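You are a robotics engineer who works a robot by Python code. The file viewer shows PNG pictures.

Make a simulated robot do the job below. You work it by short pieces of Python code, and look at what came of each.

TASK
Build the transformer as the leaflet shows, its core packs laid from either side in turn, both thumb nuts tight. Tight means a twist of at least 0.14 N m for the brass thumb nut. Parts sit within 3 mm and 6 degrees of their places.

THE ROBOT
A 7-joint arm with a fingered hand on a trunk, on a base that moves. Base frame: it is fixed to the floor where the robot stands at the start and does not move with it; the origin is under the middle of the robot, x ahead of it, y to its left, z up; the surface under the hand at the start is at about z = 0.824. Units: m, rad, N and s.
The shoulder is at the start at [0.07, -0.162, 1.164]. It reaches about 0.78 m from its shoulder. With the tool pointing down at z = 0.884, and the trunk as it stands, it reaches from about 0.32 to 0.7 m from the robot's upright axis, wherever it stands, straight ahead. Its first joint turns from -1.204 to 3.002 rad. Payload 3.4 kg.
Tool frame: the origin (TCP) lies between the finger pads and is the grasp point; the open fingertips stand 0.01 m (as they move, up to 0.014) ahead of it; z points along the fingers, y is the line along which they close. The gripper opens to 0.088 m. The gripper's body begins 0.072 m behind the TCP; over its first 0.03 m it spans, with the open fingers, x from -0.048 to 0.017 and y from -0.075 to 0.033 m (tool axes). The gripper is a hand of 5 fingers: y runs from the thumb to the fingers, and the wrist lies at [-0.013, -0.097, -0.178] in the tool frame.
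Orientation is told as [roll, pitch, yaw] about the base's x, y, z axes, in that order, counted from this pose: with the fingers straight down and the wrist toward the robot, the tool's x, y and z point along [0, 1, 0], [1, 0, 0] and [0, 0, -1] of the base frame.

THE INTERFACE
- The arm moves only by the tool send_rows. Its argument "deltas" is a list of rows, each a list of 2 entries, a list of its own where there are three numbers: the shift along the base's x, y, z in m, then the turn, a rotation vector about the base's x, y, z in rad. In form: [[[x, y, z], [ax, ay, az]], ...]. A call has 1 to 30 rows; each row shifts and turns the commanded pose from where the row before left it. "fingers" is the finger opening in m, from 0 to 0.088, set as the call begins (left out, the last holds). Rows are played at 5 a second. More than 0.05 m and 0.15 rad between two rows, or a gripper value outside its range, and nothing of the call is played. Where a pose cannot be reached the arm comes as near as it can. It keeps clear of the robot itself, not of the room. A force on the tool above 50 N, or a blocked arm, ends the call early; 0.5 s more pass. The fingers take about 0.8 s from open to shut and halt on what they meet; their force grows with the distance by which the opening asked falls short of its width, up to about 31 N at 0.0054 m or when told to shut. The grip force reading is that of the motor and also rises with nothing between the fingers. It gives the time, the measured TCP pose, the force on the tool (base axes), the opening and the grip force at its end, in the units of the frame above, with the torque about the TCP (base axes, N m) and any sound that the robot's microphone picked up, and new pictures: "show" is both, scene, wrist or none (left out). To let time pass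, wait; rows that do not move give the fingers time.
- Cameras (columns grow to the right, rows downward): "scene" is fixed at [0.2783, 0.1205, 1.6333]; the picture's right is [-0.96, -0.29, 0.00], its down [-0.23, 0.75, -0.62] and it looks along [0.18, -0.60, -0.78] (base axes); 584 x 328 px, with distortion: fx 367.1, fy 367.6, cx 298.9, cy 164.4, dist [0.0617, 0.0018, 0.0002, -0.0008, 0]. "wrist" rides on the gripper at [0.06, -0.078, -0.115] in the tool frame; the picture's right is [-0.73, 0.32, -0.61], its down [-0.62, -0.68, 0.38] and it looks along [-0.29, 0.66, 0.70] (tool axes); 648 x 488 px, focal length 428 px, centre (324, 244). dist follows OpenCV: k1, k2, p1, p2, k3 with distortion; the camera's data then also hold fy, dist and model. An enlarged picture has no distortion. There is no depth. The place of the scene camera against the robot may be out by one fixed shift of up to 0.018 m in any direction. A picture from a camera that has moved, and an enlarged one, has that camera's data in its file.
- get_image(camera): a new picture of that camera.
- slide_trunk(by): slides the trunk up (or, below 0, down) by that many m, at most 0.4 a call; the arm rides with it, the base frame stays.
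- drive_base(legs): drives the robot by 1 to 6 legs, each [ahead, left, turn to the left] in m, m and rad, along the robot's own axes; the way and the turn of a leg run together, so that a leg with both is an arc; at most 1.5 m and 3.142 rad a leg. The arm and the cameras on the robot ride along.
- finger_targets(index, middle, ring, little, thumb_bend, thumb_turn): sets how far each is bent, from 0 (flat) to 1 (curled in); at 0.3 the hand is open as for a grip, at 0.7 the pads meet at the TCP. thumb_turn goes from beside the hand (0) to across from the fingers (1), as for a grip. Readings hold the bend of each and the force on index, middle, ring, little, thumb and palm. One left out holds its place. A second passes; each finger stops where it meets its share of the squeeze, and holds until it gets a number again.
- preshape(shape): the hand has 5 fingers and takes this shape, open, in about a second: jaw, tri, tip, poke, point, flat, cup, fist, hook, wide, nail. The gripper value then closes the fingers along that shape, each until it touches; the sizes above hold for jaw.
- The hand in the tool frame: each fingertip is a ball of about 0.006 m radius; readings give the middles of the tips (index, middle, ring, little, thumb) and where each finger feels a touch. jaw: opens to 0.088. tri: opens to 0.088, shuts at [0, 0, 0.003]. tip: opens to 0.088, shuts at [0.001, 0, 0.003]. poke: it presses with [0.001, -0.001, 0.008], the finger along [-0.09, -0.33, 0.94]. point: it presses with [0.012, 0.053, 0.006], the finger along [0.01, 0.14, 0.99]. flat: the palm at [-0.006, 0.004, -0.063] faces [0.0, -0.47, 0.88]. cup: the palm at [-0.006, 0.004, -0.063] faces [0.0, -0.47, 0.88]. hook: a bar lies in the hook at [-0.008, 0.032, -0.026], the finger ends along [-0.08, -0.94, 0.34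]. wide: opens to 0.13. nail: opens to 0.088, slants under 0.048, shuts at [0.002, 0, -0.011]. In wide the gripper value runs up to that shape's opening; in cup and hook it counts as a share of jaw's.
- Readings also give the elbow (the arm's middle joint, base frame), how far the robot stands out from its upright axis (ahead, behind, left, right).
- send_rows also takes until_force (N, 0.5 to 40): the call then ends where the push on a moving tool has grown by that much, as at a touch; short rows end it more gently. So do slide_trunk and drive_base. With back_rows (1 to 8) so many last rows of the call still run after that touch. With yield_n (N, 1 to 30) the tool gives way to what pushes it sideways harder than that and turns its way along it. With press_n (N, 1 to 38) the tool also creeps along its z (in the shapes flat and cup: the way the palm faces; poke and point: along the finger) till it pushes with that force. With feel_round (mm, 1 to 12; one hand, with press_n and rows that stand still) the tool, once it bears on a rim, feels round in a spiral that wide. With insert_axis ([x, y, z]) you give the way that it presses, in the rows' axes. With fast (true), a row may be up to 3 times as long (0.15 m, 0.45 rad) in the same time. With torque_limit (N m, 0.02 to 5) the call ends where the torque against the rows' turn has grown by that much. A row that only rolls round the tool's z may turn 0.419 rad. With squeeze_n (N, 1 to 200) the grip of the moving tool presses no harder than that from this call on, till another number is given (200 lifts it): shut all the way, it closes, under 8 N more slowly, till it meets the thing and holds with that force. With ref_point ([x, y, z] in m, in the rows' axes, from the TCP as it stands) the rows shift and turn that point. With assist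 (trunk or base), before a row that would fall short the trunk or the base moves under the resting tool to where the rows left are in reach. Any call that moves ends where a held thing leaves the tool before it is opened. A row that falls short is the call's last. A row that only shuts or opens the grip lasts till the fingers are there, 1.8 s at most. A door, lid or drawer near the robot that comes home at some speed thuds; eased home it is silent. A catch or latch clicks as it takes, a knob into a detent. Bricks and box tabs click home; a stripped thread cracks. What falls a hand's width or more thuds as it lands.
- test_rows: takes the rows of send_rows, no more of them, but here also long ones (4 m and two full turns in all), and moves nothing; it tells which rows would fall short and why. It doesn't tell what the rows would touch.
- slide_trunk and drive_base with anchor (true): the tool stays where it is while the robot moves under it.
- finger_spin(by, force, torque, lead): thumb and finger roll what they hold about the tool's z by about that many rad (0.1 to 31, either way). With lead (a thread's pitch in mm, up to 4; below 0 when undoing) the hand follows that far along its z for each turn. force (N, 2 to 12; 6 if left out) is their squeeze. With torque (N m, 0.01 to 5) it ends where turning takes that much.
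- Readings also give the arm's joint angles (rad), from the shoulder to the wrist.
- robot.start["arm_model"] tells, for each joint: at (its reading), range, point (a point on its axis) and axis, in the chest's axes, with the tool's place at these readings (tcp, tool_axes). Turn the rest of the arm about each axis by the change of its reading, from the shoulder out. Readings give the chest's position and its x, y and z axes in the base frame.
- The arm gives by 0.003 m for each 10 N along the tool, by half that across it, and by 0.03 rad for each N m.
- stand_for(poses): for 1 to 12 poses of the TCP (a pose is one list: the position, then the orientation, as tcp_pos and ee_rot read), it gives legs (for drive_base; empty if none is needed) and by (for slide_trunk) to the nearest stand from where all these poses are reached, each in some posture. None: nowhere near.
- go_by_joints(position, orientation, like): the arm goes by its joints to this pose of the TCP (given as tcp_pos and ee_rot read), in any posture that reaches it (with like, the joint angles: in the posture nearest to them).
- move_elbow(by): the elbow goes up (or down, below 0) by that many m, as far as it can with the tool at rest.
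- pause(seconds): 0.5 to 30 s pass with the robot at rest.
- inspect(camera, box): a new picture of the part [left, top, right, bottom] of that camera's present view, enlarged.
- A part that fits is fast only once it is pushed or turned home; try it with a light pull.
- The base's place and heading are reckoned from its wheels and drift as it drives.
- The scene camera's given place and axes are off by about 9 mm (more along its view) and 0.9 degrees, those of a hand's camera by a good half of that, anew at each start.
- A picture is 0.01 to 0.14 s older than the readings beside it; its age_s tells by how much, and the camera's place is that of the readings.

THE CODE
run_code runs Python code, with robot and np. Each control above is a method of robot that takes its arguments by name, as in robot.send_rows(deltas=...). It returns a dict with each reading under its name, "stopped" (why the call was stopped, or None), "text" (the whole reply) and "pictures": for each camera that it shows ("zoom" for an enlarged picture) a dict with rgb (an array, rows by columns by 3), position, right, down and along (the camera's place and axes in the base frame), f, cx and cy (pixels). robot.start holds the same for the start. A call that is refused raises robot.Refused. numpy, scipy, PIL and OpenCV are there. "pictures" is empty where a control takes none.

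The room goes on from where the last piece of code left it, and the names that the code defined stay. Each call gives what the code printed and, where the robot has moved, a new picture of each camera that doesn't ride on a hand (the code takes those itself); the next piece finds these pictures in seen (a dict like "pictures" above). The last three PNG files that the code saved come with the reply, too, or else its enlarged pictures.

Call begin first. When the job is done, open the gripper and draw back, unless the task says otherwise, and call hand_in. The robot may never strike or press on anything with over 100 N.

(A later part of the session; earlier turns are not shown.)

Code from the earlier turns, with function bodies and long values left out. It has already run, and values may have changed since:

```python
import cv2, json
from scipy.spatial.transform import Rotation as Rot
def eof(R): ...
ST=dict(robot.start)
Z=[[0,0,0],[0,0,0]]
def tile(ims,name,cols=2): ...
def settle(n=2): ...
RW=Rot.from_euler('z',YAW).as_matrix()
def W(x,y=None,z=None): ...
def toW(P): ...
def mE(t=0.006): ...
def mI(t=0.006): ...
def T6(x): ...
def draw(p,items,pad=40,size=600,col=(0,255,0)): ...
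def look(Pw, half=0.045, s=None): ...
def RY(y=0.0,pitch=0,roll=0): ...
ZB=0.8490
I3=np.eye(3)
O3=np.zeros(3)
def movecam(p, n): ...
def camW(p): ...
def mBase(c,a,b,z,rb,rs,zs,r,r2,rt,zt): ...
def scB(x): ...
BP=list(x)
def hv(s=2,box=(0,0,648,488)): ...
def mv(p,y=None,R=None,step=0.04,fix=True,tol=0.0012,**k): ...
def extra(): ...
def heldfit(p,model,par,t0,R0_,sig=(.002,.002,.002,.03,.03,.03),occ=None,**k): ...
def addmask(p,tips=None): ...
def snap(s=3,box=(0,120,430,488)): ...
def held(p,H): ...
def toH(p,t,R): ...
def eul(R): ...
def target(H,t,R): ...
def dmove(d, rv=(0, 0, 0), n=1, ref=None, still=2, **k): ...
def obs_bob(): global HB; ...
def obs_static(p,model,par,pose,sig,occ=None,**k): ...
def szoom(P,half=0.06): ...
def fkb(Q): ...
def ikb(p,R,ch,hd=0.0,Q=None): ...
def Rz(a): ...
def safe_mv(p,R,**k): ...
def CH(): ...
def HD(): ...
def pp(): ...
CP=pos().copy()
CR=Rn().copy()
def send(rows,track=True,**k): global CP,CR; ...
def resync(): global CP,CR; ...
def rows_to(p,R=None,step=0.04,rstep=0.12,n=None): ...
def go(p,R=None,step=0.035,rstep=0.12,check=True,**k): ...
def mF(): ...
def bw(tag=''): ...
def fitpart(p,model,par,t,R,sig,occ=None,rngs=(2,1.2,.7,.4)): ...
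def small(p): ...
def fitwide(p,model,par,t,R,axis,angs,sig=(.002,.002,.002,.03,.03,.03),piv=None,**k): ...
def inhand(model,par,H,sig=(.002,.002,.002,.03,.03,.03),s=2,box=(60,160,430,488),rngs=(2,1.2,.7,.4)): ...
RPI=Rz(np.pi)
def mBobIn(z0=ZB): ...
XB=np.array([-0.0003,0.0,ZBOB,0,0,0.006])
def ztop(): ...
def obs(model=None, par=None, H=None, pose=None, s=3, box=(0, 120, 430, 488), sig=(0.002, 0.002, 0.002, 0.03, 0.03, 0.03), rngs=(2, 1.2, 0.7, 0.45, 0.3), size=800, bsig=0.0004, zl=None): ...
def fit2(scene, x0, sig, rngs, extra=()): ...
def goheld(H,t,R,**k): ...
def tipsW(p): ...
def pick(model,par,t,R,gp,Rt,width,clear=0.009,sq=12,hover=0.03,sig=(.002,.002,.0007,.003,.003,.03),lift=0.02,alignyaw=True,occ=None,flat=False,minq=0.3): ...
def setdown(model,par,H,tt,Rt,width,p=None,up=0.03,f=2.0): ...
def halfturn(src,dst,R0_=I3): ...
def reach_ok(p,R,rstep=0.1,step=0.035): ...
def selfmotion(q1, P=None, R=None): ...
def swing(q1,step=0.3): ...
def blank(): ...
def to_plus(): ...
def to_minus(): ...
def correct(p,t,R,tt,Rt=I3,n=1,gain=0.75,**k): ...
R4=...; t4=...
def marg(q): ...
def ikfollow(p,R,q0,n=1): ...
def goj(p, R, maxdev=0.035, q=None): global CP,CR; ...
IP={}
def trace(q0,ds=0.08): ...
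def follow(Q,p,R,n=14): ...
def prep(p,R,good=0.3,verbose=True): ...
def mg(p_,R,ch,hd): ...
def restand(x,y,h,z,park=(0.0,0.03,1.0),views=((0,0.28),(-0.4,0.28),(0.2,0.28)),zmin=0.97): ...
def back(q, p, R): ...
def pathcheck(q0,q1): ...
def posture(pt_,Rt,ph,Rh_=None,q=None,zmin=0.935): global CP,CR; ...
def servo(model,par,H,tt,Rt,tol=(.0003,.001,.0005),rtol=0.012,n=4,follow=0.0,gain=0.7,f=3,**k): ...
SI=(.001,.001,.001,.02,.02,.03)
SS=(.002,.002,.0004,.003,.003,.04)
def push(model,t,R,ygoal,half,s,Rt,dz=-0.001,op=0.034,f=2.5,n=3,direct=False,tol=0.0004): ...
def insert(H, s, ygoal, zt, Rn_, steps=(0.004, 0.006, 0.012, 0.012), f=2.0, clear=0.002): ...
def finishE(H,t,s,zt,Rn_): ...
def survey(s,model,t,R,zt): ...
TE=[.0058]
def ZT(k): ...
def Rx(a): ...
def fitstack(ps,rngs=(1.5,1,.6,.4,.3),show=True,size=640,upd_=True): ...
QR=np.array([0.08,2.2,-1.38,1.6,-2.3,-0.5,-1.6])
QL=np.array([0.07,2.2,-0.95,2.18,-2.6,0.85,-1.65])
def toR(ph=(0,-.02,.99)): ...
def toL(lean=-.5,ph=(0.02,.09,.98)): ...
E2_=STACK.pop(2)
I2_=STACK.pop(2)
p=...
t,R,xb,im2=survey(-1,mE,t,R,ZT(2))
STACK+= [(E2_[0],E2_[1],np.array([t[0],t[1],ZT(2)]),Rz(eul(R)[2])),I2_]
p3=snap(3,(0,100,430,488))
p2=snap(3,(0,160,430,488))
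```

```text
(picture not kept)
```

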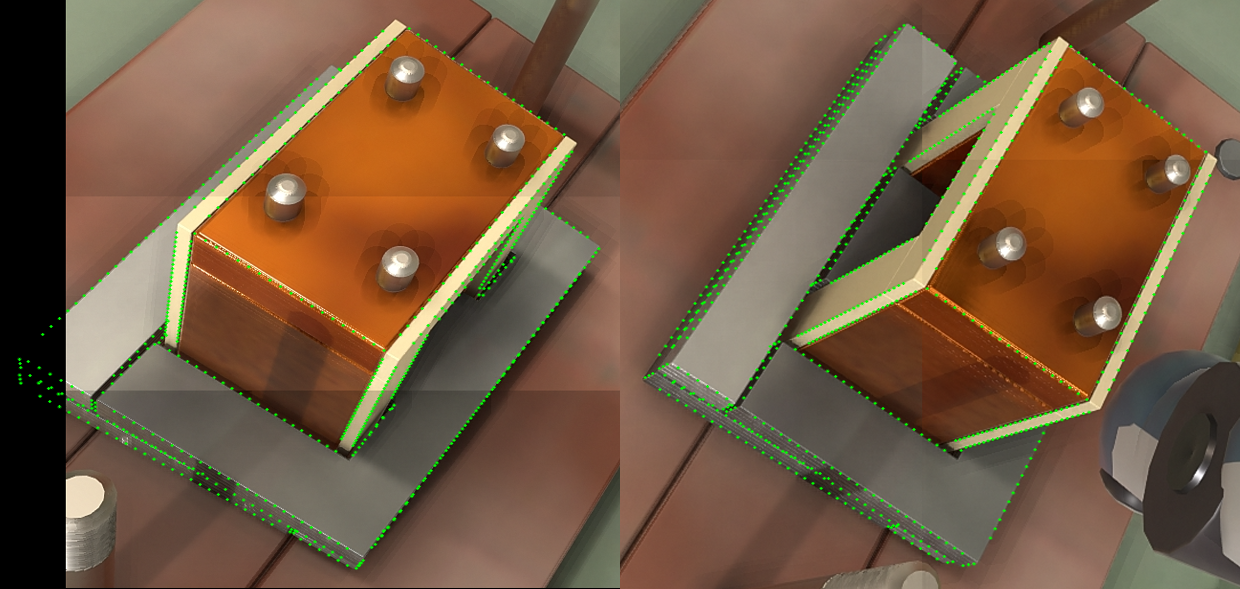

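```python
blank()
def layI(H,s,k,extra=0.0,ygoal=0.0203):
    zt=ZT(k); Rg=Rx(extra); x0=XB[0]
    goheld(H,[x0,s*.028,zt+.010],Rg,step=0.012); print(ST['joint angles'])
    p,t,R,H,xb,im=servo(mI,TE,H,[x0,s*(ygoal+.0005),zt+.0035],Rg,tol=(.0006,.0005,.001),rtol=0.02,sig=SI,zl=zt-.0058,f=2); bw()
    r=dmove([0,0,-(t[2]-zt)-0.0005],n=4,until_force=2); settle(1); bw('down')
    p,t,R,H,xb,im=obs(mI,TE,H,sig=SI,zl=zt-.0058,size=500)
    assert abs(s*t[1]-ygoal)<0.002 and t[2]-zt<0.003 and abs(t[0])<0.002
    send([Z]*4,fingers=0.069); dmove([0,s*0.004,0.012],n=3); dmove([0,s*0.015,0.012],n=2)
    p,t,R,_,xb,im2=obs(mI,TE,pose=([t[0],t[1],zt],I3),sig=SS,zl=zt-.0058,size=500)
    return t,R,[im,im2]
t,R=IP['I4']
print(reach_ok([.1446,-.055,.838],RY(0,0,.1)))
go([.12,-.055,.94],RY(0,0,.1)); print(ST['joint angles'])
p,t,R,H,im=pick(mI,TE,t,R,[0,0,-.0027],RY(0,0,0.1),0.06,clear=0.006,sq=10,lift=0.025); print(ST['joint angles'])
go([.12,-.055,.90],RY(0,0,.1),step=0.02); go([0,-.055,.90],RY(0,0,.1),step=0.02)
p,t,R,H,im=inhand(mI,TE,H)
t,R,ims=layI(H,-1,3); tile(ims,'b.png',2)
```

```text
(True, 'every row is in reach')
[-0.529, 2.168, -1.082, 0.913, -2.328, -0.881, -1.161]
seen [143.5 -55.3 837.2] [-0.0003 -0.0012  0.003 ] [(108, 111)]
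off [ 0.5  0.9 -2.3] [(100, 111)]
off [-0.5 -0.9  0.1] [(92, 111)]
off [-0.5  0.2  0.2] [(92, 111)]
shut W [144.8 -55.6 837.6] [0.101 0.002 0.003] F [ 0.1  0.1 -0.1] w 0.0547 g 10.8  touch: [[0.0006, 0.0292, 0.0034], -, -, -, [-0.0003, -0.031, 0.0036]]
lifted W [144.8 -55.6 863.5] [0.101 0.002 0.005] F [-0.  -0.3 -0.3] w 0.0547 g 9.8  touch: [[-0.0001, 0.0286, 0.0031], -, -, -, [0.0006, -0.0311, 0.0029]]
[0.0004, 0.032, 0.0034] [-0.0006, -0.0347, 0.0034]
in hand [-0.2 -0.6  1.7] at [143.3 -55.8 862.1] [-0.003   0.0049  0.0021] [(78, 111)]
[-0.874, 2.005, -0.75, 0.71, -2.334, -0.829, -1.141]
in hand [-0.3 -0.5  1.8] at [ -0.  -54.1 898.5] [-0.0045  0.0076 -0.0065] [(86, 111)]
[-0.007, 2.26, -1.372, 1.627, -2.143, -0.515, -1.758]
cam [-1.   0.5 -0.6] bob [-0.57 -0.3 ] -0.009 [(201, 255), (219, 228), (68, 68)] part [  0.19 -27.81 876.52] [ 0.0042 -0.0047  0.0006]
cam [-0.8 -0.2  0. ] bob [-0.61 -0.37] -0.01 [(193, 256), (220, 220), (39, 40)] part [ -0.42 -22.18 871.23] [ 0.0082 -0.0084 -0.0093]
cam [-0.3 -0.1 -0.1] bob [-0.62 -0.37] -0.01 [(191, 253), (219, 219), (39, 42)] part [ -0.53 -22.52 870.47] [ 0.0111 -0.0103 -0.0083]
cam [0.1 0.2 1.3] bob [-0.6  -0.38] -0.01 [(196, 248), (220, 220), (22, 23)] part [ -0.76 -20.9  870.14] [-0.0005 -0.0032  0.0044]
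 W [  0.3 -20.4 870.8] [ 0.097 -0.007  0.002] F [ 0.1  0.3 -0.2] w 0.0546 g 9.2  touch: [[0.0002, 0.0292, 0.0031], -, -, -, [-0.0006, -0.0307, 0.0032]]
down W [  0.2 -21.3 867.4] [ 0.097 -0.007  0.002] F [ 0.1  0.2 -0.3] w 0.0546 g 10.2  touch: [[-0.0002, 0.0295, 0.003], -, -, -, [-0.0015, -0.0309, 0.0031]]
cam [ 0.6  0.7 -0.4] bob [-0.61 -0.38] -0.01 [(188, 239), (218, 218), (16, 16)] part [  0.18 -21.03 865.78] [ 0.0052 -0.0018  0.0121]
cam [ 0.5  0.2 -0.7] bob [-0.58 -0.27] -0.01 [(252, 318), (180, 180), (56, 58)] part [ -0.44 -20.39 866.34] [ 0.     -0.0005  0.0135]
at 702 s; pictures: scene, z.png, b.png
```

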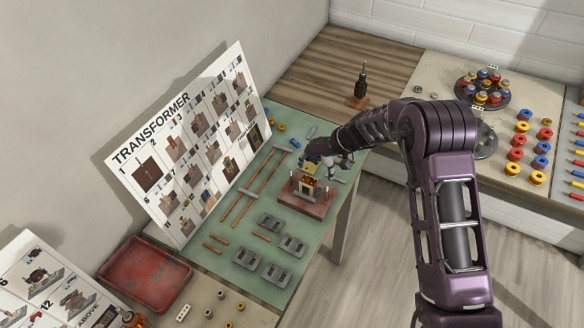

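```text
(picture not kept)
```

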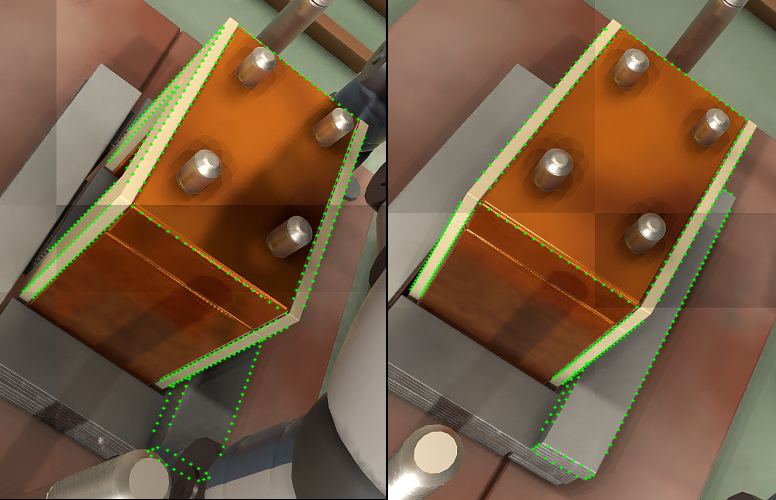

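```python
blank()
STACK.append((*mI(*TE),np.array([t[0],t[1],ZT(3)]),Rz(eul(R)[2]))); XB[:2]=[-.0005,-.0003]; XB[5]=-.01
for l in(-.6,-.5): print(ikb(W(.044,.225,.838),RY(0,0,l),CH(),HD()))
go([0,-.03,1.0],RY(0,0,.1))
ok=posture([.044,.225,.838],RY(0,0,-.55),[.05,.19,.97]); print(reach_ok([.044,.225,.838],RY(0,0,-.55)))
```

```text
(array([-0.75199898,  2.33009663,  0.03478064,  2.14363052, -2.27795119,  1.19105574, -1.42108133]), np.float64(0.22266426191472832))
(array([-0.67394198,  2.26127716, -0.00559321,  2.15656025, -2.30949501,  1.12494135, -1.42622339]), np.float64(0.2887786458100816))
posture [-0.7   2.29  0.01  2.16 -2.3   1.16 -1.42] hover [-0.16  2.39 -0.23  2.15 -1.96  1.04 -1.87] zmin 0.924 leaf 0.087 dev 0.076 elbow 1.28
refused
(True, 'every row is in reach')
at 703 s; pictures: scene, z.png
```

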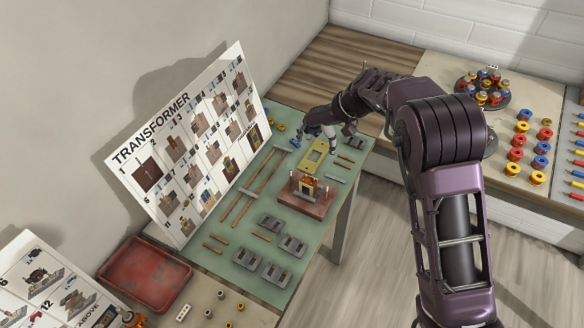

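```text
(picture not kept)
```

```python
blank()
ok=posture([.044,.225,.838],RY(0,0,-.55),[.05,.19,1.0]); assert ok
go([.044,.225,.92],RY(0,0,-.55)); print(ST['joint angles'])
p,t,R,H,im=pick(mE,TE,[.0439,.2185,.8372],RPI,[0,-.005,-.0025],RY(0,0,-0.55),0.06,sq=12,lift=0.025); print(ST['joint angles'])
goheld(H,[.04,.20,.90],RPI,step=0.02); p,t,R,H,im=inhand(mE,TE,H)
goheld(H,[0,.065,.895],RPI,step=0.025); goheld(H,[0,.043,ZT(3)+.006],RPI,step=0.012); print(ST['joint angles'])
p,t,R,H,xb,im=servo(mE,TE,H,[0,.0362,ZT(3)+.0022],RPI,follow=1,zl=ZT(2)); bw()
tile([im],'b.png',1)
```

```text
posture [-0.7   2.29  0.01  2.16 -2.3   1.16 -1.42] hover [-0.09  2.43 -0.22  2.12 -1.85  1.04 -1.98] zmin 0.949 leaf 0.084 dev 0.08 elbow 1.29
  -> [-0.084, 2.423, -0.213, 2.117, -1.852, 1.045, -1.979] None
[-0.389, 2.325, -0.04, 2.19, -2.072, 1.169, -1.669]
seen [ 43.9 218.  837.3] [-0.0006  0.0004 -3.1351] [(240, 244)]
off [-0.4  1.4 -2.8] [(206, 240)]
off [0.2 0.7 0.1] [(182, 240)]
off [ 0.3 -0.4 -0.2] [(182, 240)]
shut W [ 44.6 225.7 838.1] [-0.553 -0.001  0.009] F [-0.  -0.2  0.1] w 0.0544 g 11.5  touch: [[0.0002, 0.0298, 0.003], -, -, -, [0.0003, -0.0298, 0.0028]]
lifted W [ 46.3 225.7 863.9] [-0.553  0.001  0.009] F [ 0.3  0.1 -0.9] w 0.0543 g 12.5  touch: [[0.0, 0.0302, 0.0034], -, -, -, [0.0012, -0.0296, 0.0021]]
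[-0.0003, 0.0324, 0.0036] [-0.0008, -0.0343, 0.0022]
in hand [-5.9 -0.4  4.7] at [ 45.7 218.7 862.5] [-0.0509 -0.0054 -3.1297] [(164, 238)]
[-0.607, 2.285, 0.009, 2.178, -2.239, 1.185, -1.51]
in hand [-5.3 -0.7  4.6] at [ 40.1 200.8 897.9] [-0.0151  0.0184  3.1231] [(154, 238)]
[0.079, 2.213, -0.906, 2.224, -2.594, 0.899, -1.669]
cam [ 0.5 -0.3 -0.2] bob [-0.5  -0.36] -0.012 [(41, 49), (37, 51), (157, 157)] part [ -1.17  42.47 871.72] [ 0.006  -0.011  -3.1313]
cam [ 0.5 -0.2 -0.5] bob [-0.47 -0.17] -0.014 [(52, 63), (28, 51), (157, 158)] part [  0.27  36.86 870.51] [ 0.0022 -0.0034 -3.1402]
cam [-0.5 -0.3  0.1] bob [-0.39 -0.19] -0.011 [(45, 60), (26, 49), (155, 157)] part [  0.08  36.44 868.7 ] [ 0.0005 -0.0046 -3.1408]
cam [-0.5 -0.2  0.1] bob [-0.44 -0.22] -0.011 [(43, 60), (31, 50), (153, 156)] part [  0.14  36.46 868.83] [ 0.0007 -0.0038 -3.1404]
cam [-0.7 -0.1  0.3] bob [-0.83 -0.4 ] -0.01 [(59, 79), (13, 39), (156, 158)] part [ -1.69  37.11 867.48] [-0.0084  0.0061  3.1239]
 W [ -0.8  44.  868. ] [-0.612  0.004  0.006] F [-0.4  0.  -1.1] w 0.0543 g 11.6  touch: [[-0.0004, 0.03, 0.0028], -, -, -, [0.0014, -0.0302, 0.0019]]
at 725 s; pictures: scene, z.png, b.png
```

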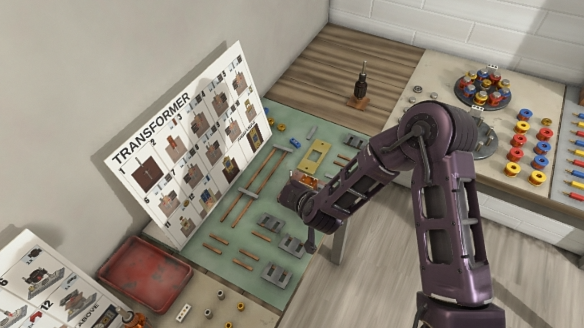

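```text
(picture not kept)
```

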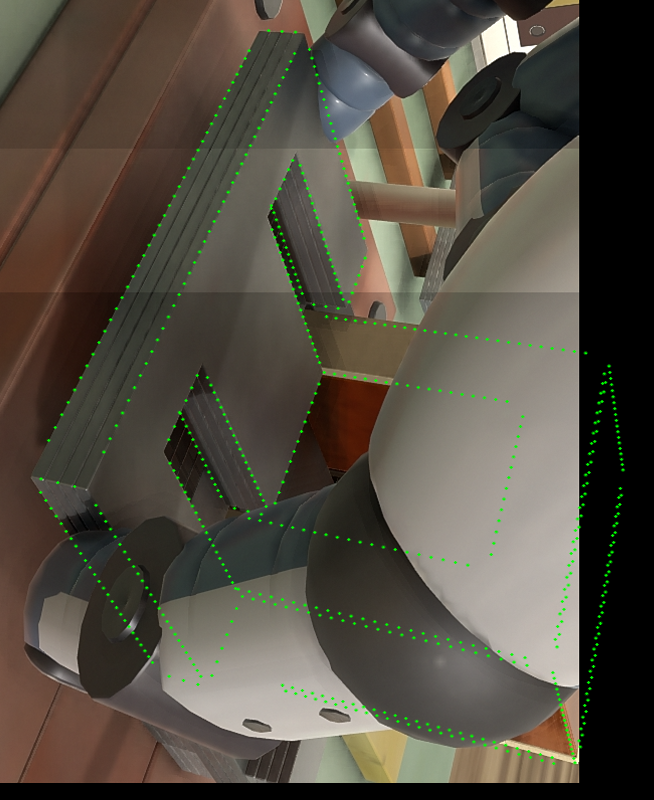

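```python
blank()
def insert(H,s,ygoal,zt,Rn_,steps=(0.004,0.006,0.012,0.012),f=2.0,clear=0.002,zwin=(0.0006,0.0035),xtol=0.00035):
    for st in steps:
        for k in range(9):
            p,t,R,H,xb,im=obs(mE,TE,H,zl=zt-.0058,bsig=0.00025)
            tip=t+R@[0,.02,0]; tipx=tip[0]-xb[0]; inside=s*tip[1]<0.0135; dz=tip[2]-zt
            if inside or (abs(tipx)<xtol and zwin[0]<dz<zwin[1]): break
            if k==8: print('could not line up'); return False,(p,t,R,H,xb,im)
            ez=0 if zwin[0]+0.0002<dz<zwin[1]-0.0002 else (clear-dz)*0.6
            dmove([-tipx*0.6 if abs(tipx)>xtol*0.7 else 0,0,ez],until_force=3); settle(1)
        rem=s*(t[1]-ygoal)
        if rem<0.001: break
        d=min(st,rem); ez=np.clip(zt+clear-t[2],-.001,.001)*0.5
        ex=np.clip(xb[0]-t[0],-.0006,.0006)*0.5 if inside else 0
        r=dmove([ex,-s*d,ez],n=max(2,int(d/0.0018)),until_force=f); settle(1)
        if r['stopped']:
            bw('CONTACT'); return False,obs(mE,TE,H,zl=zt-.0058)
    else: p,t,R,H,xb,im=obs(mE,TE,H,zl=zt-.0058)
    return True,(p,t,R,H,xb,im)
ok,(p,t,R,H,xb,im)=insert(H,1,.016,ZT(3),RPI); bw(); print(ok)
tile([cv2.resize(im,None,fx=.75,fy=.75)],'b.png',1)
```

```text
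cam [-0.6 -0.1  0.3] bob [-0.75 -0.36] -0.012 [(57, 79), (13, 39), (156, 158)] part [ -1.68  37.12 867.49] [-0.0086  0.0059  3.1237]
cam [ 0.9 -0.1 -0.1] bob [-0.44 -0.23] -0.013 [(64, 77), (23, 45), (157, 160)] part [ -0.51  36.38 868.34] [-0.0005 -0.0038  3.1388]
cam [ 0.  -0.4 -0.2] bob [-0.45 -0.25] -0.012 [(76, 93), (16, 31), (147, 150)] part [ -0.99  32.77 868.71] [-0.001  -0.0035  3.1392]
cam [-0.1  0.3 -0.2] bob [-0.57 -0.34] -0.005 [(74, 95), (10, 14), (134, 138)] part [ -0.89  26.13 868.04] [-0.0056 -0.0064  3.1367]
cam [-0.1  0.2  0.7] bob [-0.37 -0.1 ] 0.003 [(66, 91), (21, 21), (104, 107)] part [ -0.35  16.79 868.82] [-0.0146 -0.006   3.1348]
 W [  0.4  22.8 868. ] [-0.611  0.004  0.006] F [ 0.1 -0.5 -1. ] w 0.0543 g 12.2  touch: [[0.0005, 0.0296, 0.0029], -, -, -, [-0.0001, -0.0293, 0.0022]]
True
at 731 s; pictures: scene, z.png, b.png
```

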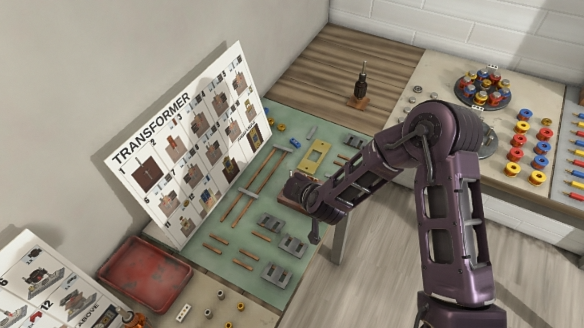

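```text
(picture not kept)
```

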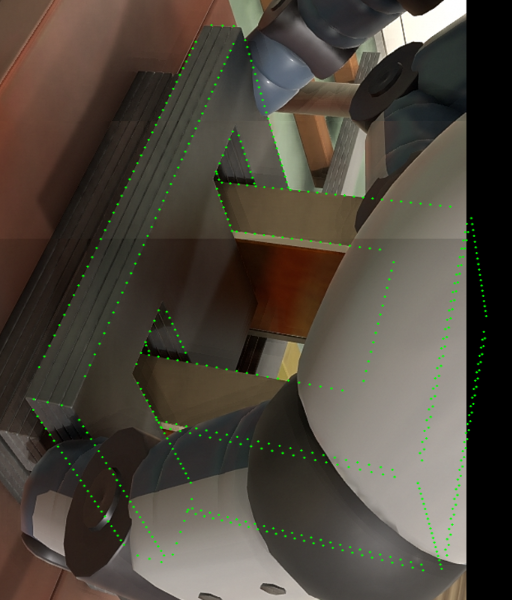

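```python
blank()
def push(model,t,R,ygoal,half,s,Rt,dz=-0.001,op=0.034,f=2.5,n=3,direct=False,tol=0.0004,RE=0.0057):
    t=np.array(t,float); zt=t[2]; Rw=RW.T@Rt
    tip=np.array([t[0],t[1]+s*(half+.0067+.004),zt+dz])-Rw@[0,0,.0026]
    if direct:
        c=toW(CP); go([c[0],tip[1],c[2]+0.001],None,step=0.01); send([Z]*4,fingers=op)
    else:
        send([Z]*3,fingers=op); go(tip+[0,s*0.002,.015],Rt,step=0.02)
    go(tip,Rt,step=0.005,until_force=2); settle(1)
    for i in range(n+1):
        p,t,R,_,xb,im=obs(model,TE,pose=([t[0],t[1],zt],R),sig=SS,zl=zt,rngs=(3,2,1.2,.7,.45,.3),size=500); R=Rz(eul(R)[2])
        tp=tipsW(p); gap=(s*(tp[:,1]-t[1])-half-RE).min(); need=s*(t[1]-ygoal); print('   tips z',np.round((tp[:,2]-zt)*1000,1).tolist(),'gap',round(gap*1000,1),'need',round(need*1000,1))
        if need<tol or i>=n: break
        ez=zt+dz-tp[:,2].mean(); ex=t[0]-tp[:,0].mean()
        if i==0 and (abs(ez)>0.0008 or abs(ex)>0.002): dmove([ex*0.7,0,ez*0.7],until_force=2); settle(1)
        d=need+max(gap,0)-(0.0015 if need+max(gap,0)>0.005 else 0.0001)
        r=dmove([0,-s*d,0],n=max(1,int(d/0.002)),until_force=f); settle(2)
        if r['stopped']: bw('push stopped'); n=i+1
        t[1]-=s*max(0,d-max(gap,0))
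    dmove([0,s*0.006,0.002],n=1); dmove([0,s*0.01,0.02],n=2)
    return t,R,im
def finishE(H,t,s,zt,Rn_):
    r=dmove([0,0,-(t[2]-zt)-0.0003],n=3,until_force=1.5); settle(1); bw('down')
    send([Z]*4,fingers=0.069)
    lean=eof(RW.T@CR)[0]
    return push(mE,[t[0],t[1],zt],Rn_,s*.0051,.02,s,RY(0,0,lean),dz=-0.0008,direct=True)
t,R,im=finishE(H,t,1,ZT(3),RPI)
STACK.append((*mE(*TE),np.array([t[0],t[1],ZT(3)]),R))
def viewsL():
    go([0,.06,.94],RY(0,0,-.5),step=0.02); p1=snap(3,(0,160,430,488)); go([-.01,.01,.965],RY(-.1,0,-.1)); p2=snap(3,(0,160,430,488)); return [p1,p2]
tile(fitstack(viewsL(),size=600,rngs=(2.2,1.5,1,.6,.4,.3)),'b.png',2)
```

```text
down W [  0.9  24.5 866.3] [-0.611  0.004  0.006] F [ 0.1 -0.4 -0.4] w 0.0539 g 12.5  touch: [[0.0001, 0.0296, 0.0033], -, -, -, [0.0002, -0.0291, 0.0021]]
cam [-0.2 -0.4  0.2] bob [-0.4  -0.12] -0.011 [(46, 60), (43, 45), (106, 116)] part [  0.48  15.34 866.98] [0.0003 0.0011 3.1399]
   tips z [-0.9, 0.1] gap 5.4 need 10.2
cam [-0.5 -0.3  0.9] bob [-0.45 -0.27] -0.01 [(56, 73), (13, 13), (90, 101)] part [  0.08   5.4  866.82] [ 0.001   0.0009 -3.1351]
   tips z [-0.8, 0.5] gap 1.0 need 0.3
bobbin [ -0.5  -0.4 839.9  -0.4   0.2  -4. ] thickness 5.97
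E [ -0.3   5.8 855. ] 3.142 [(87, 106), (93, 106)]
I [ -0.1 -19.9 855. ] -0.001 [(8, 9), (7, 8)]
E [ -0.4  -5.  860.9] -0.02 [(37, 44), (35, 44)]
I [ -0.   20.3 860.9] -0.01 [(61, 64), (47, 55)]
I [ -0.6 -20.4 866.9] 0.014 [(23, 24), (26, 27)]
E [ -0.1   5.7 866.9] -3.135 [(150, 153), (136, 147)]
at 744 s; pictures: scene, z.png, b.png
```

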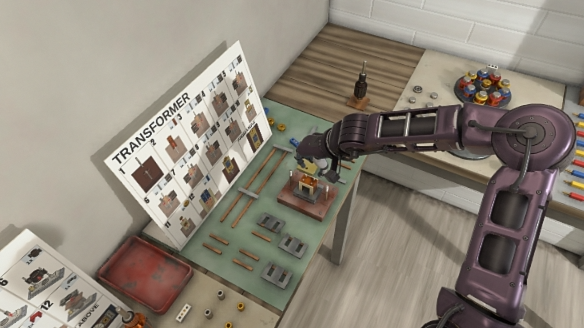

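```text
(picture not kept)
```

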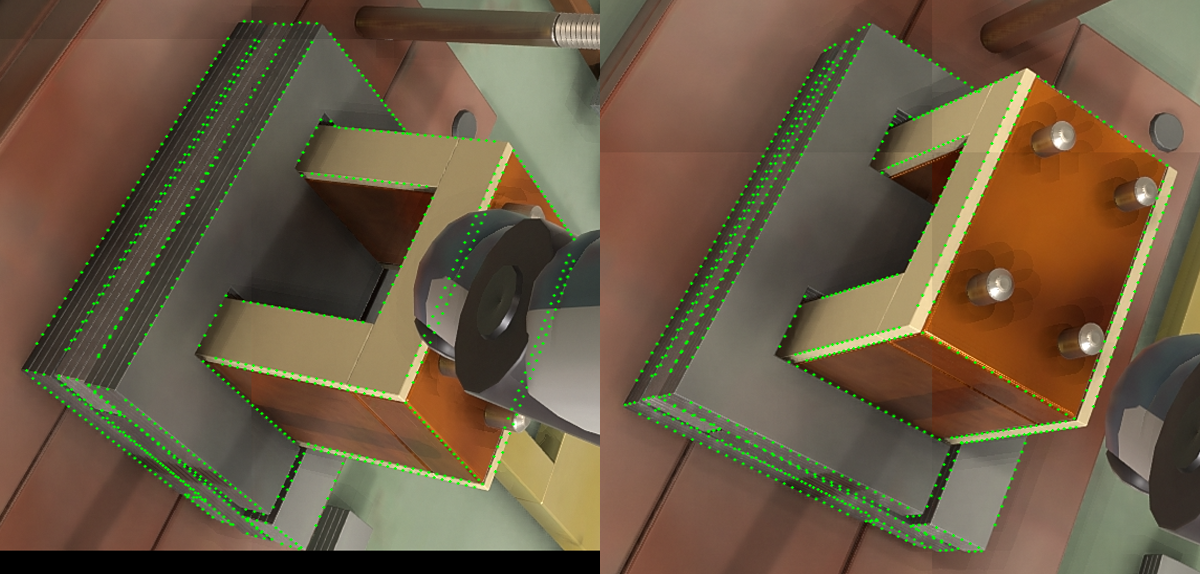

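```python
blank()
TE=[.0059]
def ZT(k): return ZB+0.00595*k
STACK=[(*(mE(*TE) if len(s[1])>1 else mI(*TE)),np.array([s[2][0],s[2][1],ZT(round((s[2][2]-ZB)/.0058))]),s[3]) for s in STACK]
t,R=IP['I2']; Rt=RY(0,0,-.5)
go([0,.05,1.0],RY(-.1,0,-.2))
print(reach_ok([.141,.068,.838],Rt))
ok=posture([.141,.068,.838],Rt,[.09,.08,.99]); assert ok
send([Z]*3,fingers=0.066); go([.13,.07,.91],Rt); print(ST['joint angles'])
p,t,R,H,im=pick(mI,TE,t,R,[0,0,-.0027],Rt,0.06,clear=0.006,sq=10,lift=0.025); print(ST['joint angles'])
goheld(H,[.11,.075,.90],I3,step=0.02); goheld(H,[0,.065,.895],I3,step=0.02)
p,t,R,H,im=inhand(mI,TE,H)
t,R,ims=layI(H,1,4,ygoal=0.0200); tile(ims,'b.png',2)
```

```text
(True, 'every row is in reach')
posture [-0.46  1.93 -0.21  1.59 -2.25  0.77 -2.08] hover [ 0.05  2.31 -0.54  1.85 -1.85  0.78 -2.29] zmin 0.967 leaf 0.098 dev 0.011 elbow 1.25
  -> [0.054, 2.306, -0.522, 1.847, -1.838, 0.796, -2.3] None
[-0.204, 2.1, -0.393, 1.691, -2.053, 0.771, -2.18]
seen [140.   64.8 837.1] [-0.0003 -0.002   0.0045] [(111, 111)]
off [ 0.1  1.5 -2.9] [(99, 111)]
off [0.1 0.  0.3] [(96, 111)]
shut W [140.4  67.8 837.4] [-0.503 -0.001  0.005] F [0.  0.  0.1] w 0.0549 g 9.8  touch: [[-0.0001, 0.0299, 0.0021], -, -, -, [0.0004, -0.0304, 0.002]]
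lifted W [139.1  67.9 861.9] [-0.503 -0.001  0.005] F [-0.1 -0.4 -0.4] w 0.0549 g 10.3  touch: [[-0.0003, 0.0302, 0.0025], -, -, -, [0.0005, -0.0309, 0.002]]
[-0.0003, 0.0334, 0.0032] [-0.0001, -0.0339, 0.0017]
in hand [-1.2  0.1  0.5] at [139.6  65.9 862.5] [ 0.0051 -0.0001 -0.0077] [(83, 111)]
[-0.353, 1.997, -0.298, 1.63, -2.192, 0.761, -2.108]
in hand [-1.4 -0.   0.3] at [  0.1  63.7 897.2] [-0.0088  0.0061  0.    ] [(83, 111)]
[0.3, 2.239, -1.077, 2.161, -2.539, 0.71, -1.778]
cam [-0.4 -0.6  0.5] bob [-0.43 -0.36] -0.003 [(73, 100), (18, 18), (81, 83)] part [ -1.54  27.59 882.97] [-0.0054  0.0025 -0.0017]
cam [0.3 0.2 0.3] bob [-0.46 -0.39] -0.003 [(71, 95), (16, 16), (80, 83)] part [ -0.5   21.7  877.82] [-0.0008  0.0016 -0.0022]
cam [ 0.5 -0.3  0.2] bob [-0.44 -0.35] -0.002 [(65, 90), (15, 15), (80, 83)] part [ -0.29  20.62 877.31] [ 0.0025  0.002  -0.0018]
cam [ 0.1 -0.5  0.2] bob [-0.42 -0.35] -0.003 [(61, 88), (16, 16), (77, 83)] part [ -0.53  20.52 876.79] [ 0.0035  0.0012 -0.0012]
 W [  0.1  21.6 875.9] [-0.499 -0.009  0.01 ] F [ 0.1 -0.4  0. ] w 0.0549 g 9.8  touch: [[0.0001, 0.0305, 0.0031], -, -, -, [0.0003, -0.0304, 0.0025]]
down W [ -0.5  22.3 871.3] [-0.499 -0.009  0.01 ] F [ 0.1 -0.1  0.7] w 0.0548 g 9.8  touch: [[-0.0001, 0.0292, 0.0031], -, -, -, [0.0002, -0.0303, 0.0031]]
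cam [-0.2 -0.2  0.5] bob [-0.44 -0.37] -0.003 [(67, 90), (17, 18), (77, 82)] part [ -0.18  20.36 872.72] [ 0.0095  0.0033 -0.0001]
cam [-0.4 -0.   0.3] bob [-0.46 -0.27] -0.002 [(119, 141), (47, 50), (103, 107)] part [ -0.28  20.29 872.75] [-0.0007  0.0001  0.0046]
at 769 s; pictures: scene, z.png, b.png
```

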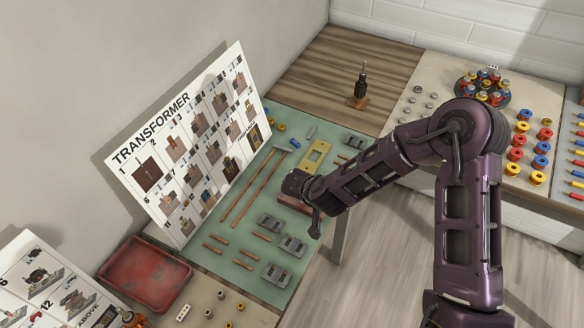

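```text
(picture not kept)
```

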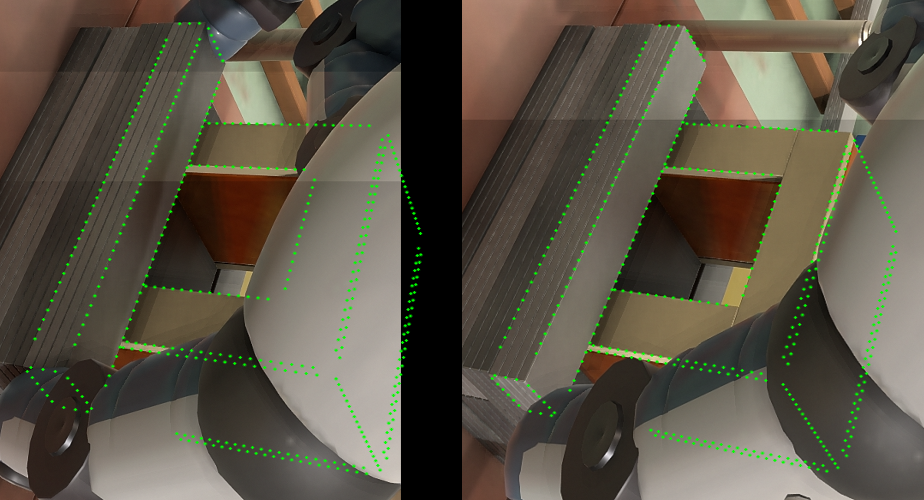

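```python
blank()
STACK.append((*mI(*TE),np.array([t[0],t[1],ZT(4)]),Rz(eul(R)[2])))
go([0.02,.08,.97],RY(0,0,-.3)); Rt=RY(0,0,.22)
print(ikb(W(.044,.108,.836),Rt,CH(),HD()),reach_ok([.044,.108,.836],Rt))
q,m=ikfollow(W(.044,.108,.836),Rt,QR); print(q,m)
go([0.02,.08,1.0],None)
ok=posture(None,Rt,[.044,.10,.97],q=q); assert ok
print(reach_ok([.044,.108,.836],Rt))
p,t,R,H,im=pick(mE,TE,t4,R4,[0,-.002,-.0022],Rt,0.06,sq=12,lift=0.03,sig=(.002,.002,.001,.01,.003,.03)); print(ST['joint angles'])
tile([im],'b.png',1)
```

```text
(array([ 0.71499479,  1.97051839, -1.30603383,  1.83150637, -1.58122289,  0.30953323, -2.51769946]), np.float64(0.48427054143323867)) (True, 'every row is in reach')
[ 0.09291384  2.0931869  -1.02524903  1.83148095 -2.13756899 -0.04799369 -1.74804112] 0.47244310366705733
posture [ 0.09  2.09 -1.03  1.83 -2.14 -0.05 -1.75] hover [-0.17  2.57 -1.07  1.81 -2.17 -0.52 -1.38] zmin 0.954 leaf 0.121 dev 0.036 elbow 1.29
refused
Traceback (most recent call last):
  File "code116", line 8, in <module>
    ok=posture(None,Rt,[.044,.10,.97],q=q); assert ok
                                                   ^^
AssertionError
at 771 s; pictures: scene, z.png
```

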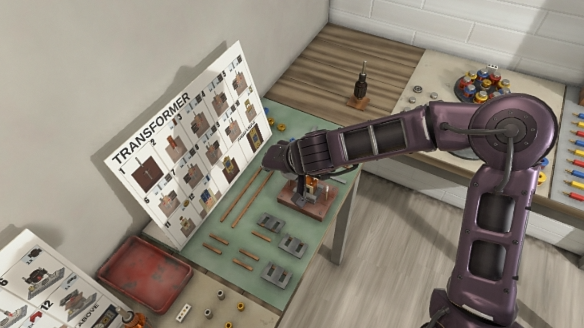

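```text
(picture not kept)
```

```python
blank()
_back=back
def back(q,p,R):
    q=_back(q,p,R)
    for i in range(25):
        if marg(q)>0.06: break
        a0,b0,J,_=fkb(q[None]); v=np.linalg.svd(J[0])[2][-1]; c=[]
        for sg in(1,-1):
            q2=q+sg*0.05*v
            for it in range(2):
                a,b,J2,_=fkb(q2[None]); q2=q2+np.linalg.pinv(J2[0])@np.r_[a0[0]-a[0],0.3*Rot.from_matrix(b0[0]@b[0].T).as_rotvec()]
            c.append(q2)
        q2=max(c,key=marg)
        if marg(q2)<=marg(q): break
        q=q2
    return q
ok=posture(None,Rt,[.044,.10,.97],q=q); assert ok
print(reach_ok([.044,.108,.836],Rt))
p,t,R,H,im=pick(mE,TE,t4,R4,[0,-.002,-.0022],Rt,0.06,sq=12,lift=0.03,sig=(.002,.002,.001,.01,.003,.03)); print(ST['joint angles'])
tile([im],'b.png',1)
```

```text
posture [ 0.09  2.09 -1.03  1.83 -2.14 -0.05 -1.75] hover [-0.03  2.51 -1.03  1.81 -2.49 -0.41 -1.13] zmin 0.954 leaf 0.116 dev 0.045 elbow 1.29
  -> [-0.03, 2.517, -1.031, 1.815, -2.47, -0.414, -1.154] None
(True, 'every row is in reach')
seen [ 44.9 110.5 834.5] [ 0.2286 -0.0057  0.0034] [(216, 252)]
off [-0.2  1.2 -2.4] [(200, 251)]
off [-0.5 -0.  -0.4] [(194, 251)]
shut W [ 44.5 108.2 835.1] [ 0.223 -0.002 -0.006] F [ 0.  -0.2  0.2] w 0.0553 g 12.2  touch: [[-0.0007, 0.0302, 0.0031], -, -, -, [0.0, -0.0307, 0.0033]]
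lifted W [ 45.6 109.7 864.4] [ 0.223 -0.002 -0.006] F [-0.3 -0.1 -0.7] w 0.0553 g 11.9  touch: [[-0.0003, 0.0302, 0.0045], -, -, -, [0.0002, -0.0306, 0.0029]]
[0.0001, 0.033, 0.0039] [-0.0001, -0.0332, 0.0028]
in hand [1.7 0.5 0.9] at [ 46.4 111.6 864.4] [ 0.2246 -0.0069 -0.0023] [(167, 251)]
[0.079, 2.192, -1.004, 1.868, -2.466, -0.079, -1.358]
at 783 s; pictures: scene, z.png, b.png
```

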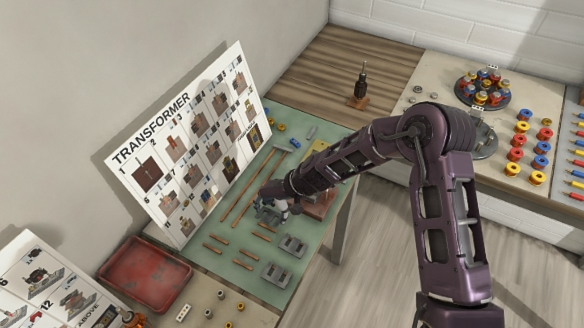

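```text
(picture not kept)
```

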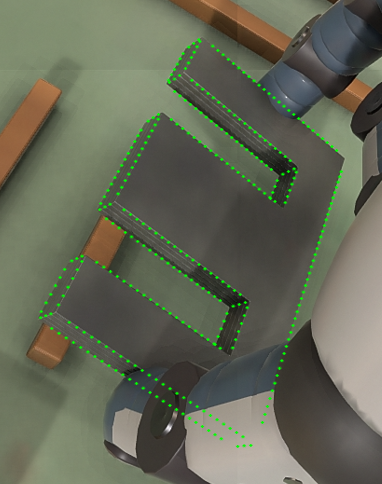

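```python
blank()
goheld(H,[.04,.11,.94],Rx(.11),step=0.02); goheld(H,[0,-.05,.94],I3,step=0.02); print(ST['joint angles'])
p,t,R,H,im=inhand(mE,TE,H)
goheld(H,[0,-.044,ZT(4)+.006],I3,step=0.015); print(ST['joint angles'])
p,t,R,H,xb,im=servo(mE,TE,H,[0,-.0365,ZT(4)+.0022],I3,tol=(.0005,.001,.001),rtol=0.015,n=3,follow=1,zl=ZT(3)); bw()
ok,(p,t,R,H,xb,im)=insert(H,-1,-.017,ZT(4),I3); bw(); print(ok)
tile([cv2.resize(im,None,fx=.75,fy=.75)],'b.png',1)
```

```text
[0.066, 2.384, -1.361, 1.592, -2.489, -0.487, -1.459]
in hand [1.7 0.5 0.9] at [  0.4 -50.4 939.2] [ 0.0018 -0.0025  0.0005] [(177, 251)]
[0.164, 2.251, -1.375, 1.632, -2.471, -0.325, -1.576]
cam [ 0.7  0.3 -0.1] bob [-0.65 -0.39] -0.003 [(126, 184), (170, 170), (182, 183)] part [ -0.32 -44.55 879.03] [ 0.0069 -0.0027 -0.0001]
cam [ 0.4  0.1 -0.1] bob [-0.7  -0.45] -0.003 [(146, 200), (218, 218), (127, 131)] part [ -0.82 -36.5  876.48] [ 0.0023 -0.0034 -0.0003]
cam [-0.3 -0.3  0.3] bob [-0.71 -0.46] -0.003 [(145, 198), (218, 218), (129, 131)] part [ -1.06 -36.79 875.52] [ 0.003  -0.0041 -0.0002]
 W [ -1.2 -38.6 876.4] [-0.004  0.003 -0.004] F [-0.6  0.  -0.7] w 0.0553 g 12.1  touch: [[0.0001, 0.0298, 0.0046], -, -, -, [0.0007, -0.0295, 0.0033]]
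cam [-0.3 -0.3  0.3] bob [-0.67 -0.46] -0.003 [(142, 198), (218, 218), (129, 131)] part [ -1.05 -36.79 875.5 ] [ 0.0025 -0.0039 -0.0002]
cam [ 1.1  0.1 -0.2] bob [-0.68 -0.46] -0.003 [(142, 193), (212, 218), (130, 134)] part [ -0.91 -37.83 874.69] [ 0.0031 -0.0028 -0.0003]
cam [0.7 0.4 0. ] bob [-0.66 -0.46] -0.004 [(149, 205), (215, 215), (109, 114)] part [  0.02 -33.27 875.28] [ 0.0005 -0.003   0.0003]
cam [ 0.1 -0.3  0.5] bob [-0.65 -0.46] -0.004 [(166, 216), (193, 194), (90, 94)] part [ -0.69 -26.97 874.91] [-0.005  -0.0016 -0.0009]
cam [-0.  -0.3  0.4] bob [-0.57 -0.53] -0.002 [(187, 238), (195, 198), (50, 55)] part [ -0.35 -17.58 874.49] [-0.0022 -0.0023 -0.006 ]
 W [ -1.  -18.3 874.7] [-0.004  0.003 -0.004] F [-0.5  0.2 -1. ] w 0.0553 g 12.3  touch: [[0.0008, 0.0304, 0.0032], -, -, -, [0.0, -0.0303, 0.0026]]
True
at 795 s; pictures: scene, z.png, b.png
```

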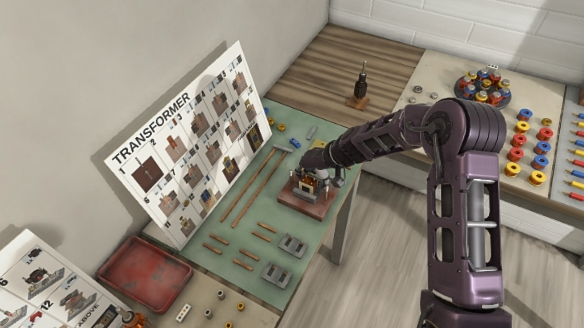

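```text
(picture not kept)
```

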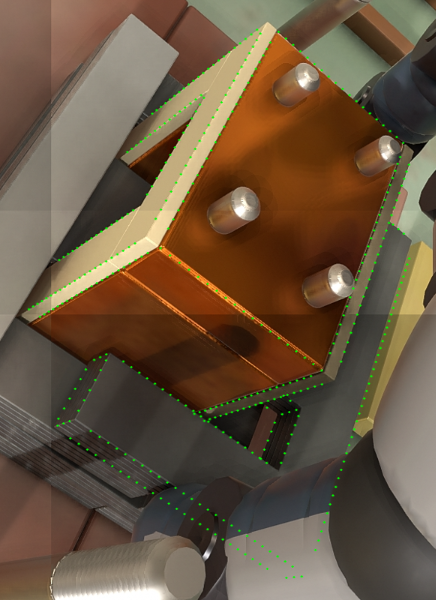

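```python
blank()
def finishE(H,t,s,zt,Rn_,lean=None,yg=0.0049):
    r=dmove([0,0,-(t[2]-zt)-0.0003],n=3,until_force=1.5); settle(1); bw('down')
    send([Z]*4,fingers=0.069)
    lean=eof(RW.T@CR)[0] if lean is None else lean
    return push(mE,[t[0],t[1],zt],Rn_,s*yg,.02,s,RY(0,0,lean),dz=-0.0008,direct=True)
t,R,im=finishE(H,t,-1,ZT(4),I3,lean=0.1)
STACK.append((*mE(*TE),np.array([t[0],t[1],ZT(4)]),R))
def viewsR():
    go([0,-.055,.93],RY(0,0,.1),step=0.02); go([-.005,-.075,.945],RY(0,0,.1),step=0.02); p1=snap(3,(0,100,430,488)); go([-.015,.0,.96],RY(0)); p2=snap(3,(0,160,430,488)); return [p1,p2]
tile(fitstack(viewsR(),size=600,rngs=(2.2,1.5,1,.6,.4,.3)),'b.png',2)
```

```text
down W [ -2.  -18.1 873.5] [-0.004  0.003 -0.004] F [ 0.  -0.6 -0.7] w 0.0553 g 11.6  touch: [[0.0001, 0.0291, 0.0034], -, -, -, [-0.0001, -0.0297, 0.0024]]
cam [-0.1  0.4  0.1] bob [-0.67 -0.36] -0.004 [(209, 240), (156, 156), (127, 133)] part [ -0.46 -15.91 872.44] [-0.0002 -0.0021 -0.0058]
   tips z [-0.8, -1.4] gap 5.8 need 11.0
cam [-0.3  0.9 -1. ] bob [-0.76 -0.3 ] -0.003 [(170, 233), (182, 185), (70, 107)] part [ -0.58  -4.42 872.78] [ 0.0004  0.0005 -0.0003]
   tips z [-0.4, 0.0] gap 3.2 need -0.5
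bobbin [ -0.5  -0.3 840.   -0.3  -0.4  -3.7] thickness 5.79
E [ -0.2   5.9 854.9] -3.139 [(27, 29), (83, 103)]
I [  0.  -19.7 854.9] -0.002 [(7, 9), (7, 8)]
E [ -0.3  -5.2 860.9] -0.022 [(35, 42), (39, 44)]
I [  0.   19.6 860.9] -0.022 [(0, 0), (36, 59)]
I [ -0.7 -22.1 866.8] -0.02 [(73, 78), (9, 25)]
E [  0.1   4.8 866.8] -3.134 [(18, 19), (51, 56)]
I [ -0.4  20.7 872.8] 0.006 [(28, 33), (106, 111)]
E [ -0.5  -4.2 872.8] -0.016 [(63, 134), (65, 91)]
at 809 s; pictures: scene, z.png, b.png
```

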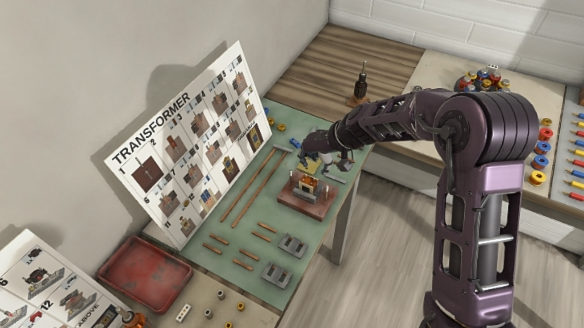

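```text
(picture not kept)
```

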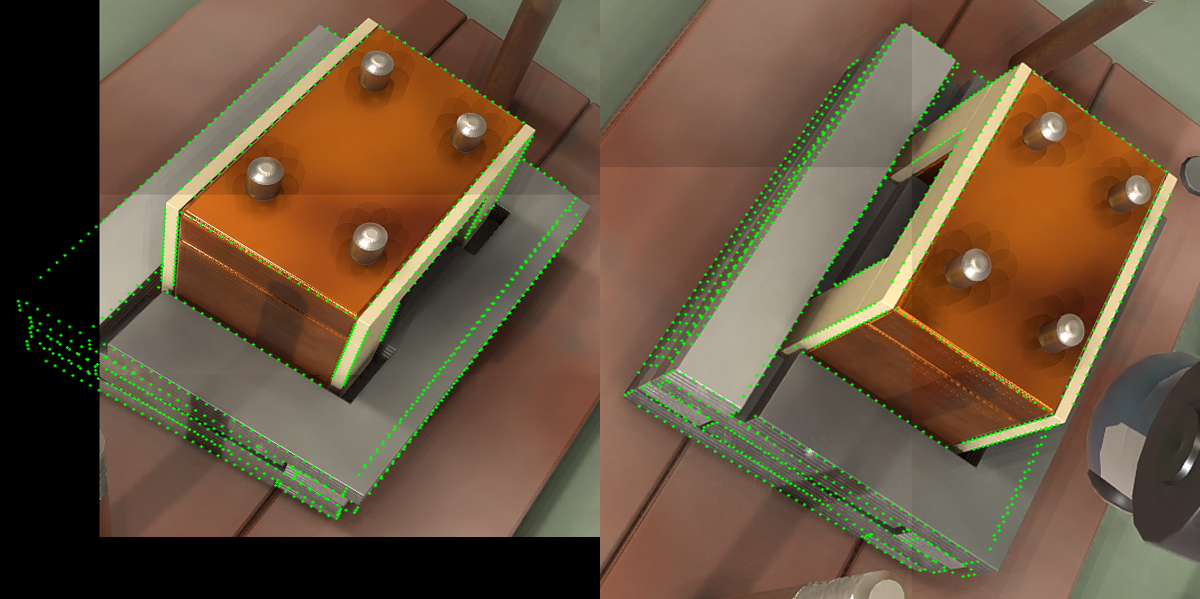

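```python
blank()
def setst(i,x,y,a):
    s=STACK[i]; STACK[i]=(s[0],s[1],np.array([x,y,s[2][2]]),Rz(a))
setst(3,0,.0203,-.01); setst(4,-.0006,-.0204,.014); setst(5,-.0001,.0057,np.pi+.007); setst(6,-.0003,.0203,.005); E4_=STACK.pop()
def bestY(p,model,t,R,zt,dys=np.arange(-4.5,4.6,1.5)*1e-3):
    E,B=model(*TE); Bo=mBobIn()[1]; ex=[(Bo,*T6(XB))]+[(s_[1],s_[2],s_[3]) for s_ in STACK]; o=[]
    for dy in dys:
        x,q=fit2(lambda x:[(p,E,B,np.array([t[0]+x[0],t[1]+dy+x[1],zt+x[2]]),Rz(x[3])@R)],np.zeros(4),[.001,.002,.0005,.02],(1.2,.7,.4),extra=ex)
        o.append((q[0][0]/max(q[0][1],1),np.array([t[0]+x[0],t[1]+dy+x[1],zt]),Rz(x[3])@R))
    o.sort(key=lambda a:-a[0]); return o[0]
_snap=snap
def obsY(model,t,R,zt,**k):
    global snap
    p0=_snap(3,k.get('box',(0,120,430,488))); sc,t,R=bestY(p0,model,t,R,zt)
    snap=lambda *a,**kk:p0
    try: return obs(model,TE,pose=(t,R),sig=SS,zl=zt,rngs=(1.2,.7,.45,.3),size=500,**k)
    finally: snap=_snap
def push(model,t,R,ygoal,half,s,Rt,dz=-0.001,op=0.034,f=2.5,n=4,direct=False,tol=0.0004,RE=0.0057):
    t=np.array(t,float); zt=t[2]; Rw=RW.T@Rt
    tip=np.array([t[0],t[1]+s*(half+.0067+.004),zt+dz])-Rw@[0,0,.0026]
    if direct:
        c=toW(CP); go([c[0],tip[1],c[2]+0.001],None,step=0.01); send([Z]*4,fingers=op)
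    else:
        send([Z]*3,fingers=op); go(tip+[0,s*0.002,.015],Rt,step=0.02)
    go(tip,Rt,step=0.005,until_force=2); settle(1)
    for i in range(n+1):
        p,t,R,_,xb,im=obsY(model,t,R,zt); R=Rz(eul(R)[2])
        tp=tipsW(p); gap=(s*(tp[:,1]-t[1])-half-RE).min(); need=s*(t[1]-ygoal); print('   tips z',np.round((tp[:,2]-zt)*1000,1).tolist(),'gap',round(gap*1000,1),'need',round(need*1000,1))
        if need<tol or i>=n: break
        ez=zt+dz-tp[:,2].mean(); ex=t[0]-tp[:,0].mean()
        if i==0 and (abs(ez)>0.0008 or abs(ex)>0.002): dmove([ex*0.7,0,ez*0.7],until_force=2); settle(1)
        d=need+max(gap,0)-(0.0012 if need+max(gap,0)>0.005 else 0.0)
        r=dmove([0,-s*d,0],n=max(1,int(d/0.002)),until_force=f); settle(2)
        if r['stopped']: bw('push stopped'); n=i+1
        t[1]-=s*max(0,d-max(gap,0))
    dmove([0,s*0.006,0.002],n=1); dmove([0,s*0.01,0.02],n=2)
    return t,R,im
go([-.005,-.07,.945],RY(0,0,.1))
p,t,R,_,xb,im=obsY(mE,[-.0005,-.007,ZT(4)],I3,ZT(4)); t[2]=ZT(4)
t,R,im=push(mE,t,Rz(eul(R)[2]),-.0049,.02,-1,RY(0,0,.1),dz=-0.0008)
STACK.append((*mE(*TE),np.array([t[0],t[1],ZT(4)]),R))
tile(fitstack(viewsR(),size=600,rngs=(1.2,.8,.5,.3)),'b.png',2)
```

```text
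cam [-0.9  0.7  0.5] bob [-0.59 -0.58] -0.003 [(273, 355), (193, 197), (148, 159)] part [ -0.59  -7.48 872.81] [-0.0013 -0.0007 -0.0201]
cam [ 0.1  0.1 -0.2] bob [-0.72 -0.36] -0.003 [(182, 233), (157, 157), (97, 101)] part [ -0.4   -7.32 872.51] [-0.0008 -0.0014 -0.0195]
   tips z [-1.9, -1.3] gap 5.0 need 2.4
cam [-0.4  0.6 -0.1] bob [-0.8  -0.38] -0.003 [(180, 230), (196, 196), (128, 130)] part [ -0.74  -5.22 872.59] [ 0.0002 -0.0003 -0.0167]
   tips z [-1.2, -0.7] gap 0.1 need 0.3
bobbin [ -0.5  -0.6 840.1  -1.6   0.6  -3.6] thickness 5.8
E [ -0.3   5.7 855. ] -3.14 [(25, 30), (86, 104)]
I [ -0.1 -19.7 855. ] 0.006 [(30, 36), (8, 8)]
E [ -0.5  -5.  860.9] -0.019 [(69, 78), (36, 44)]
I [ -0.1  20.3 860.9] -0.01 [(0, 0), (52, 58)]
I [ -0.6 -20.2 866.9] -0.001 [(42, 54), (9, 9)]
E [ -0.1   5.6 866.9] -3.135 [(18, 20), (79, 88)]
I [ -0.5  20.6 872.8] 0.006 [(28, 34), (110, 111)]
E [ -0.9  -5.3 872.8] -0.017 [(117, 141), (93, 106)]
at 820 s; pictures: scene, z.png, b.png
```

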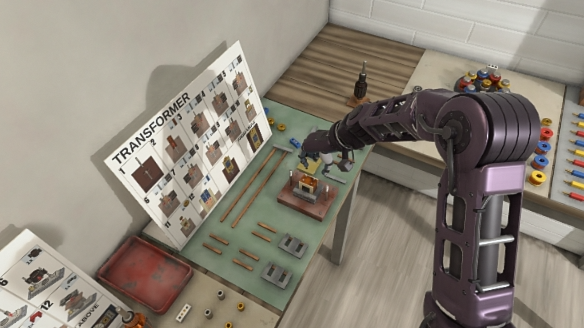

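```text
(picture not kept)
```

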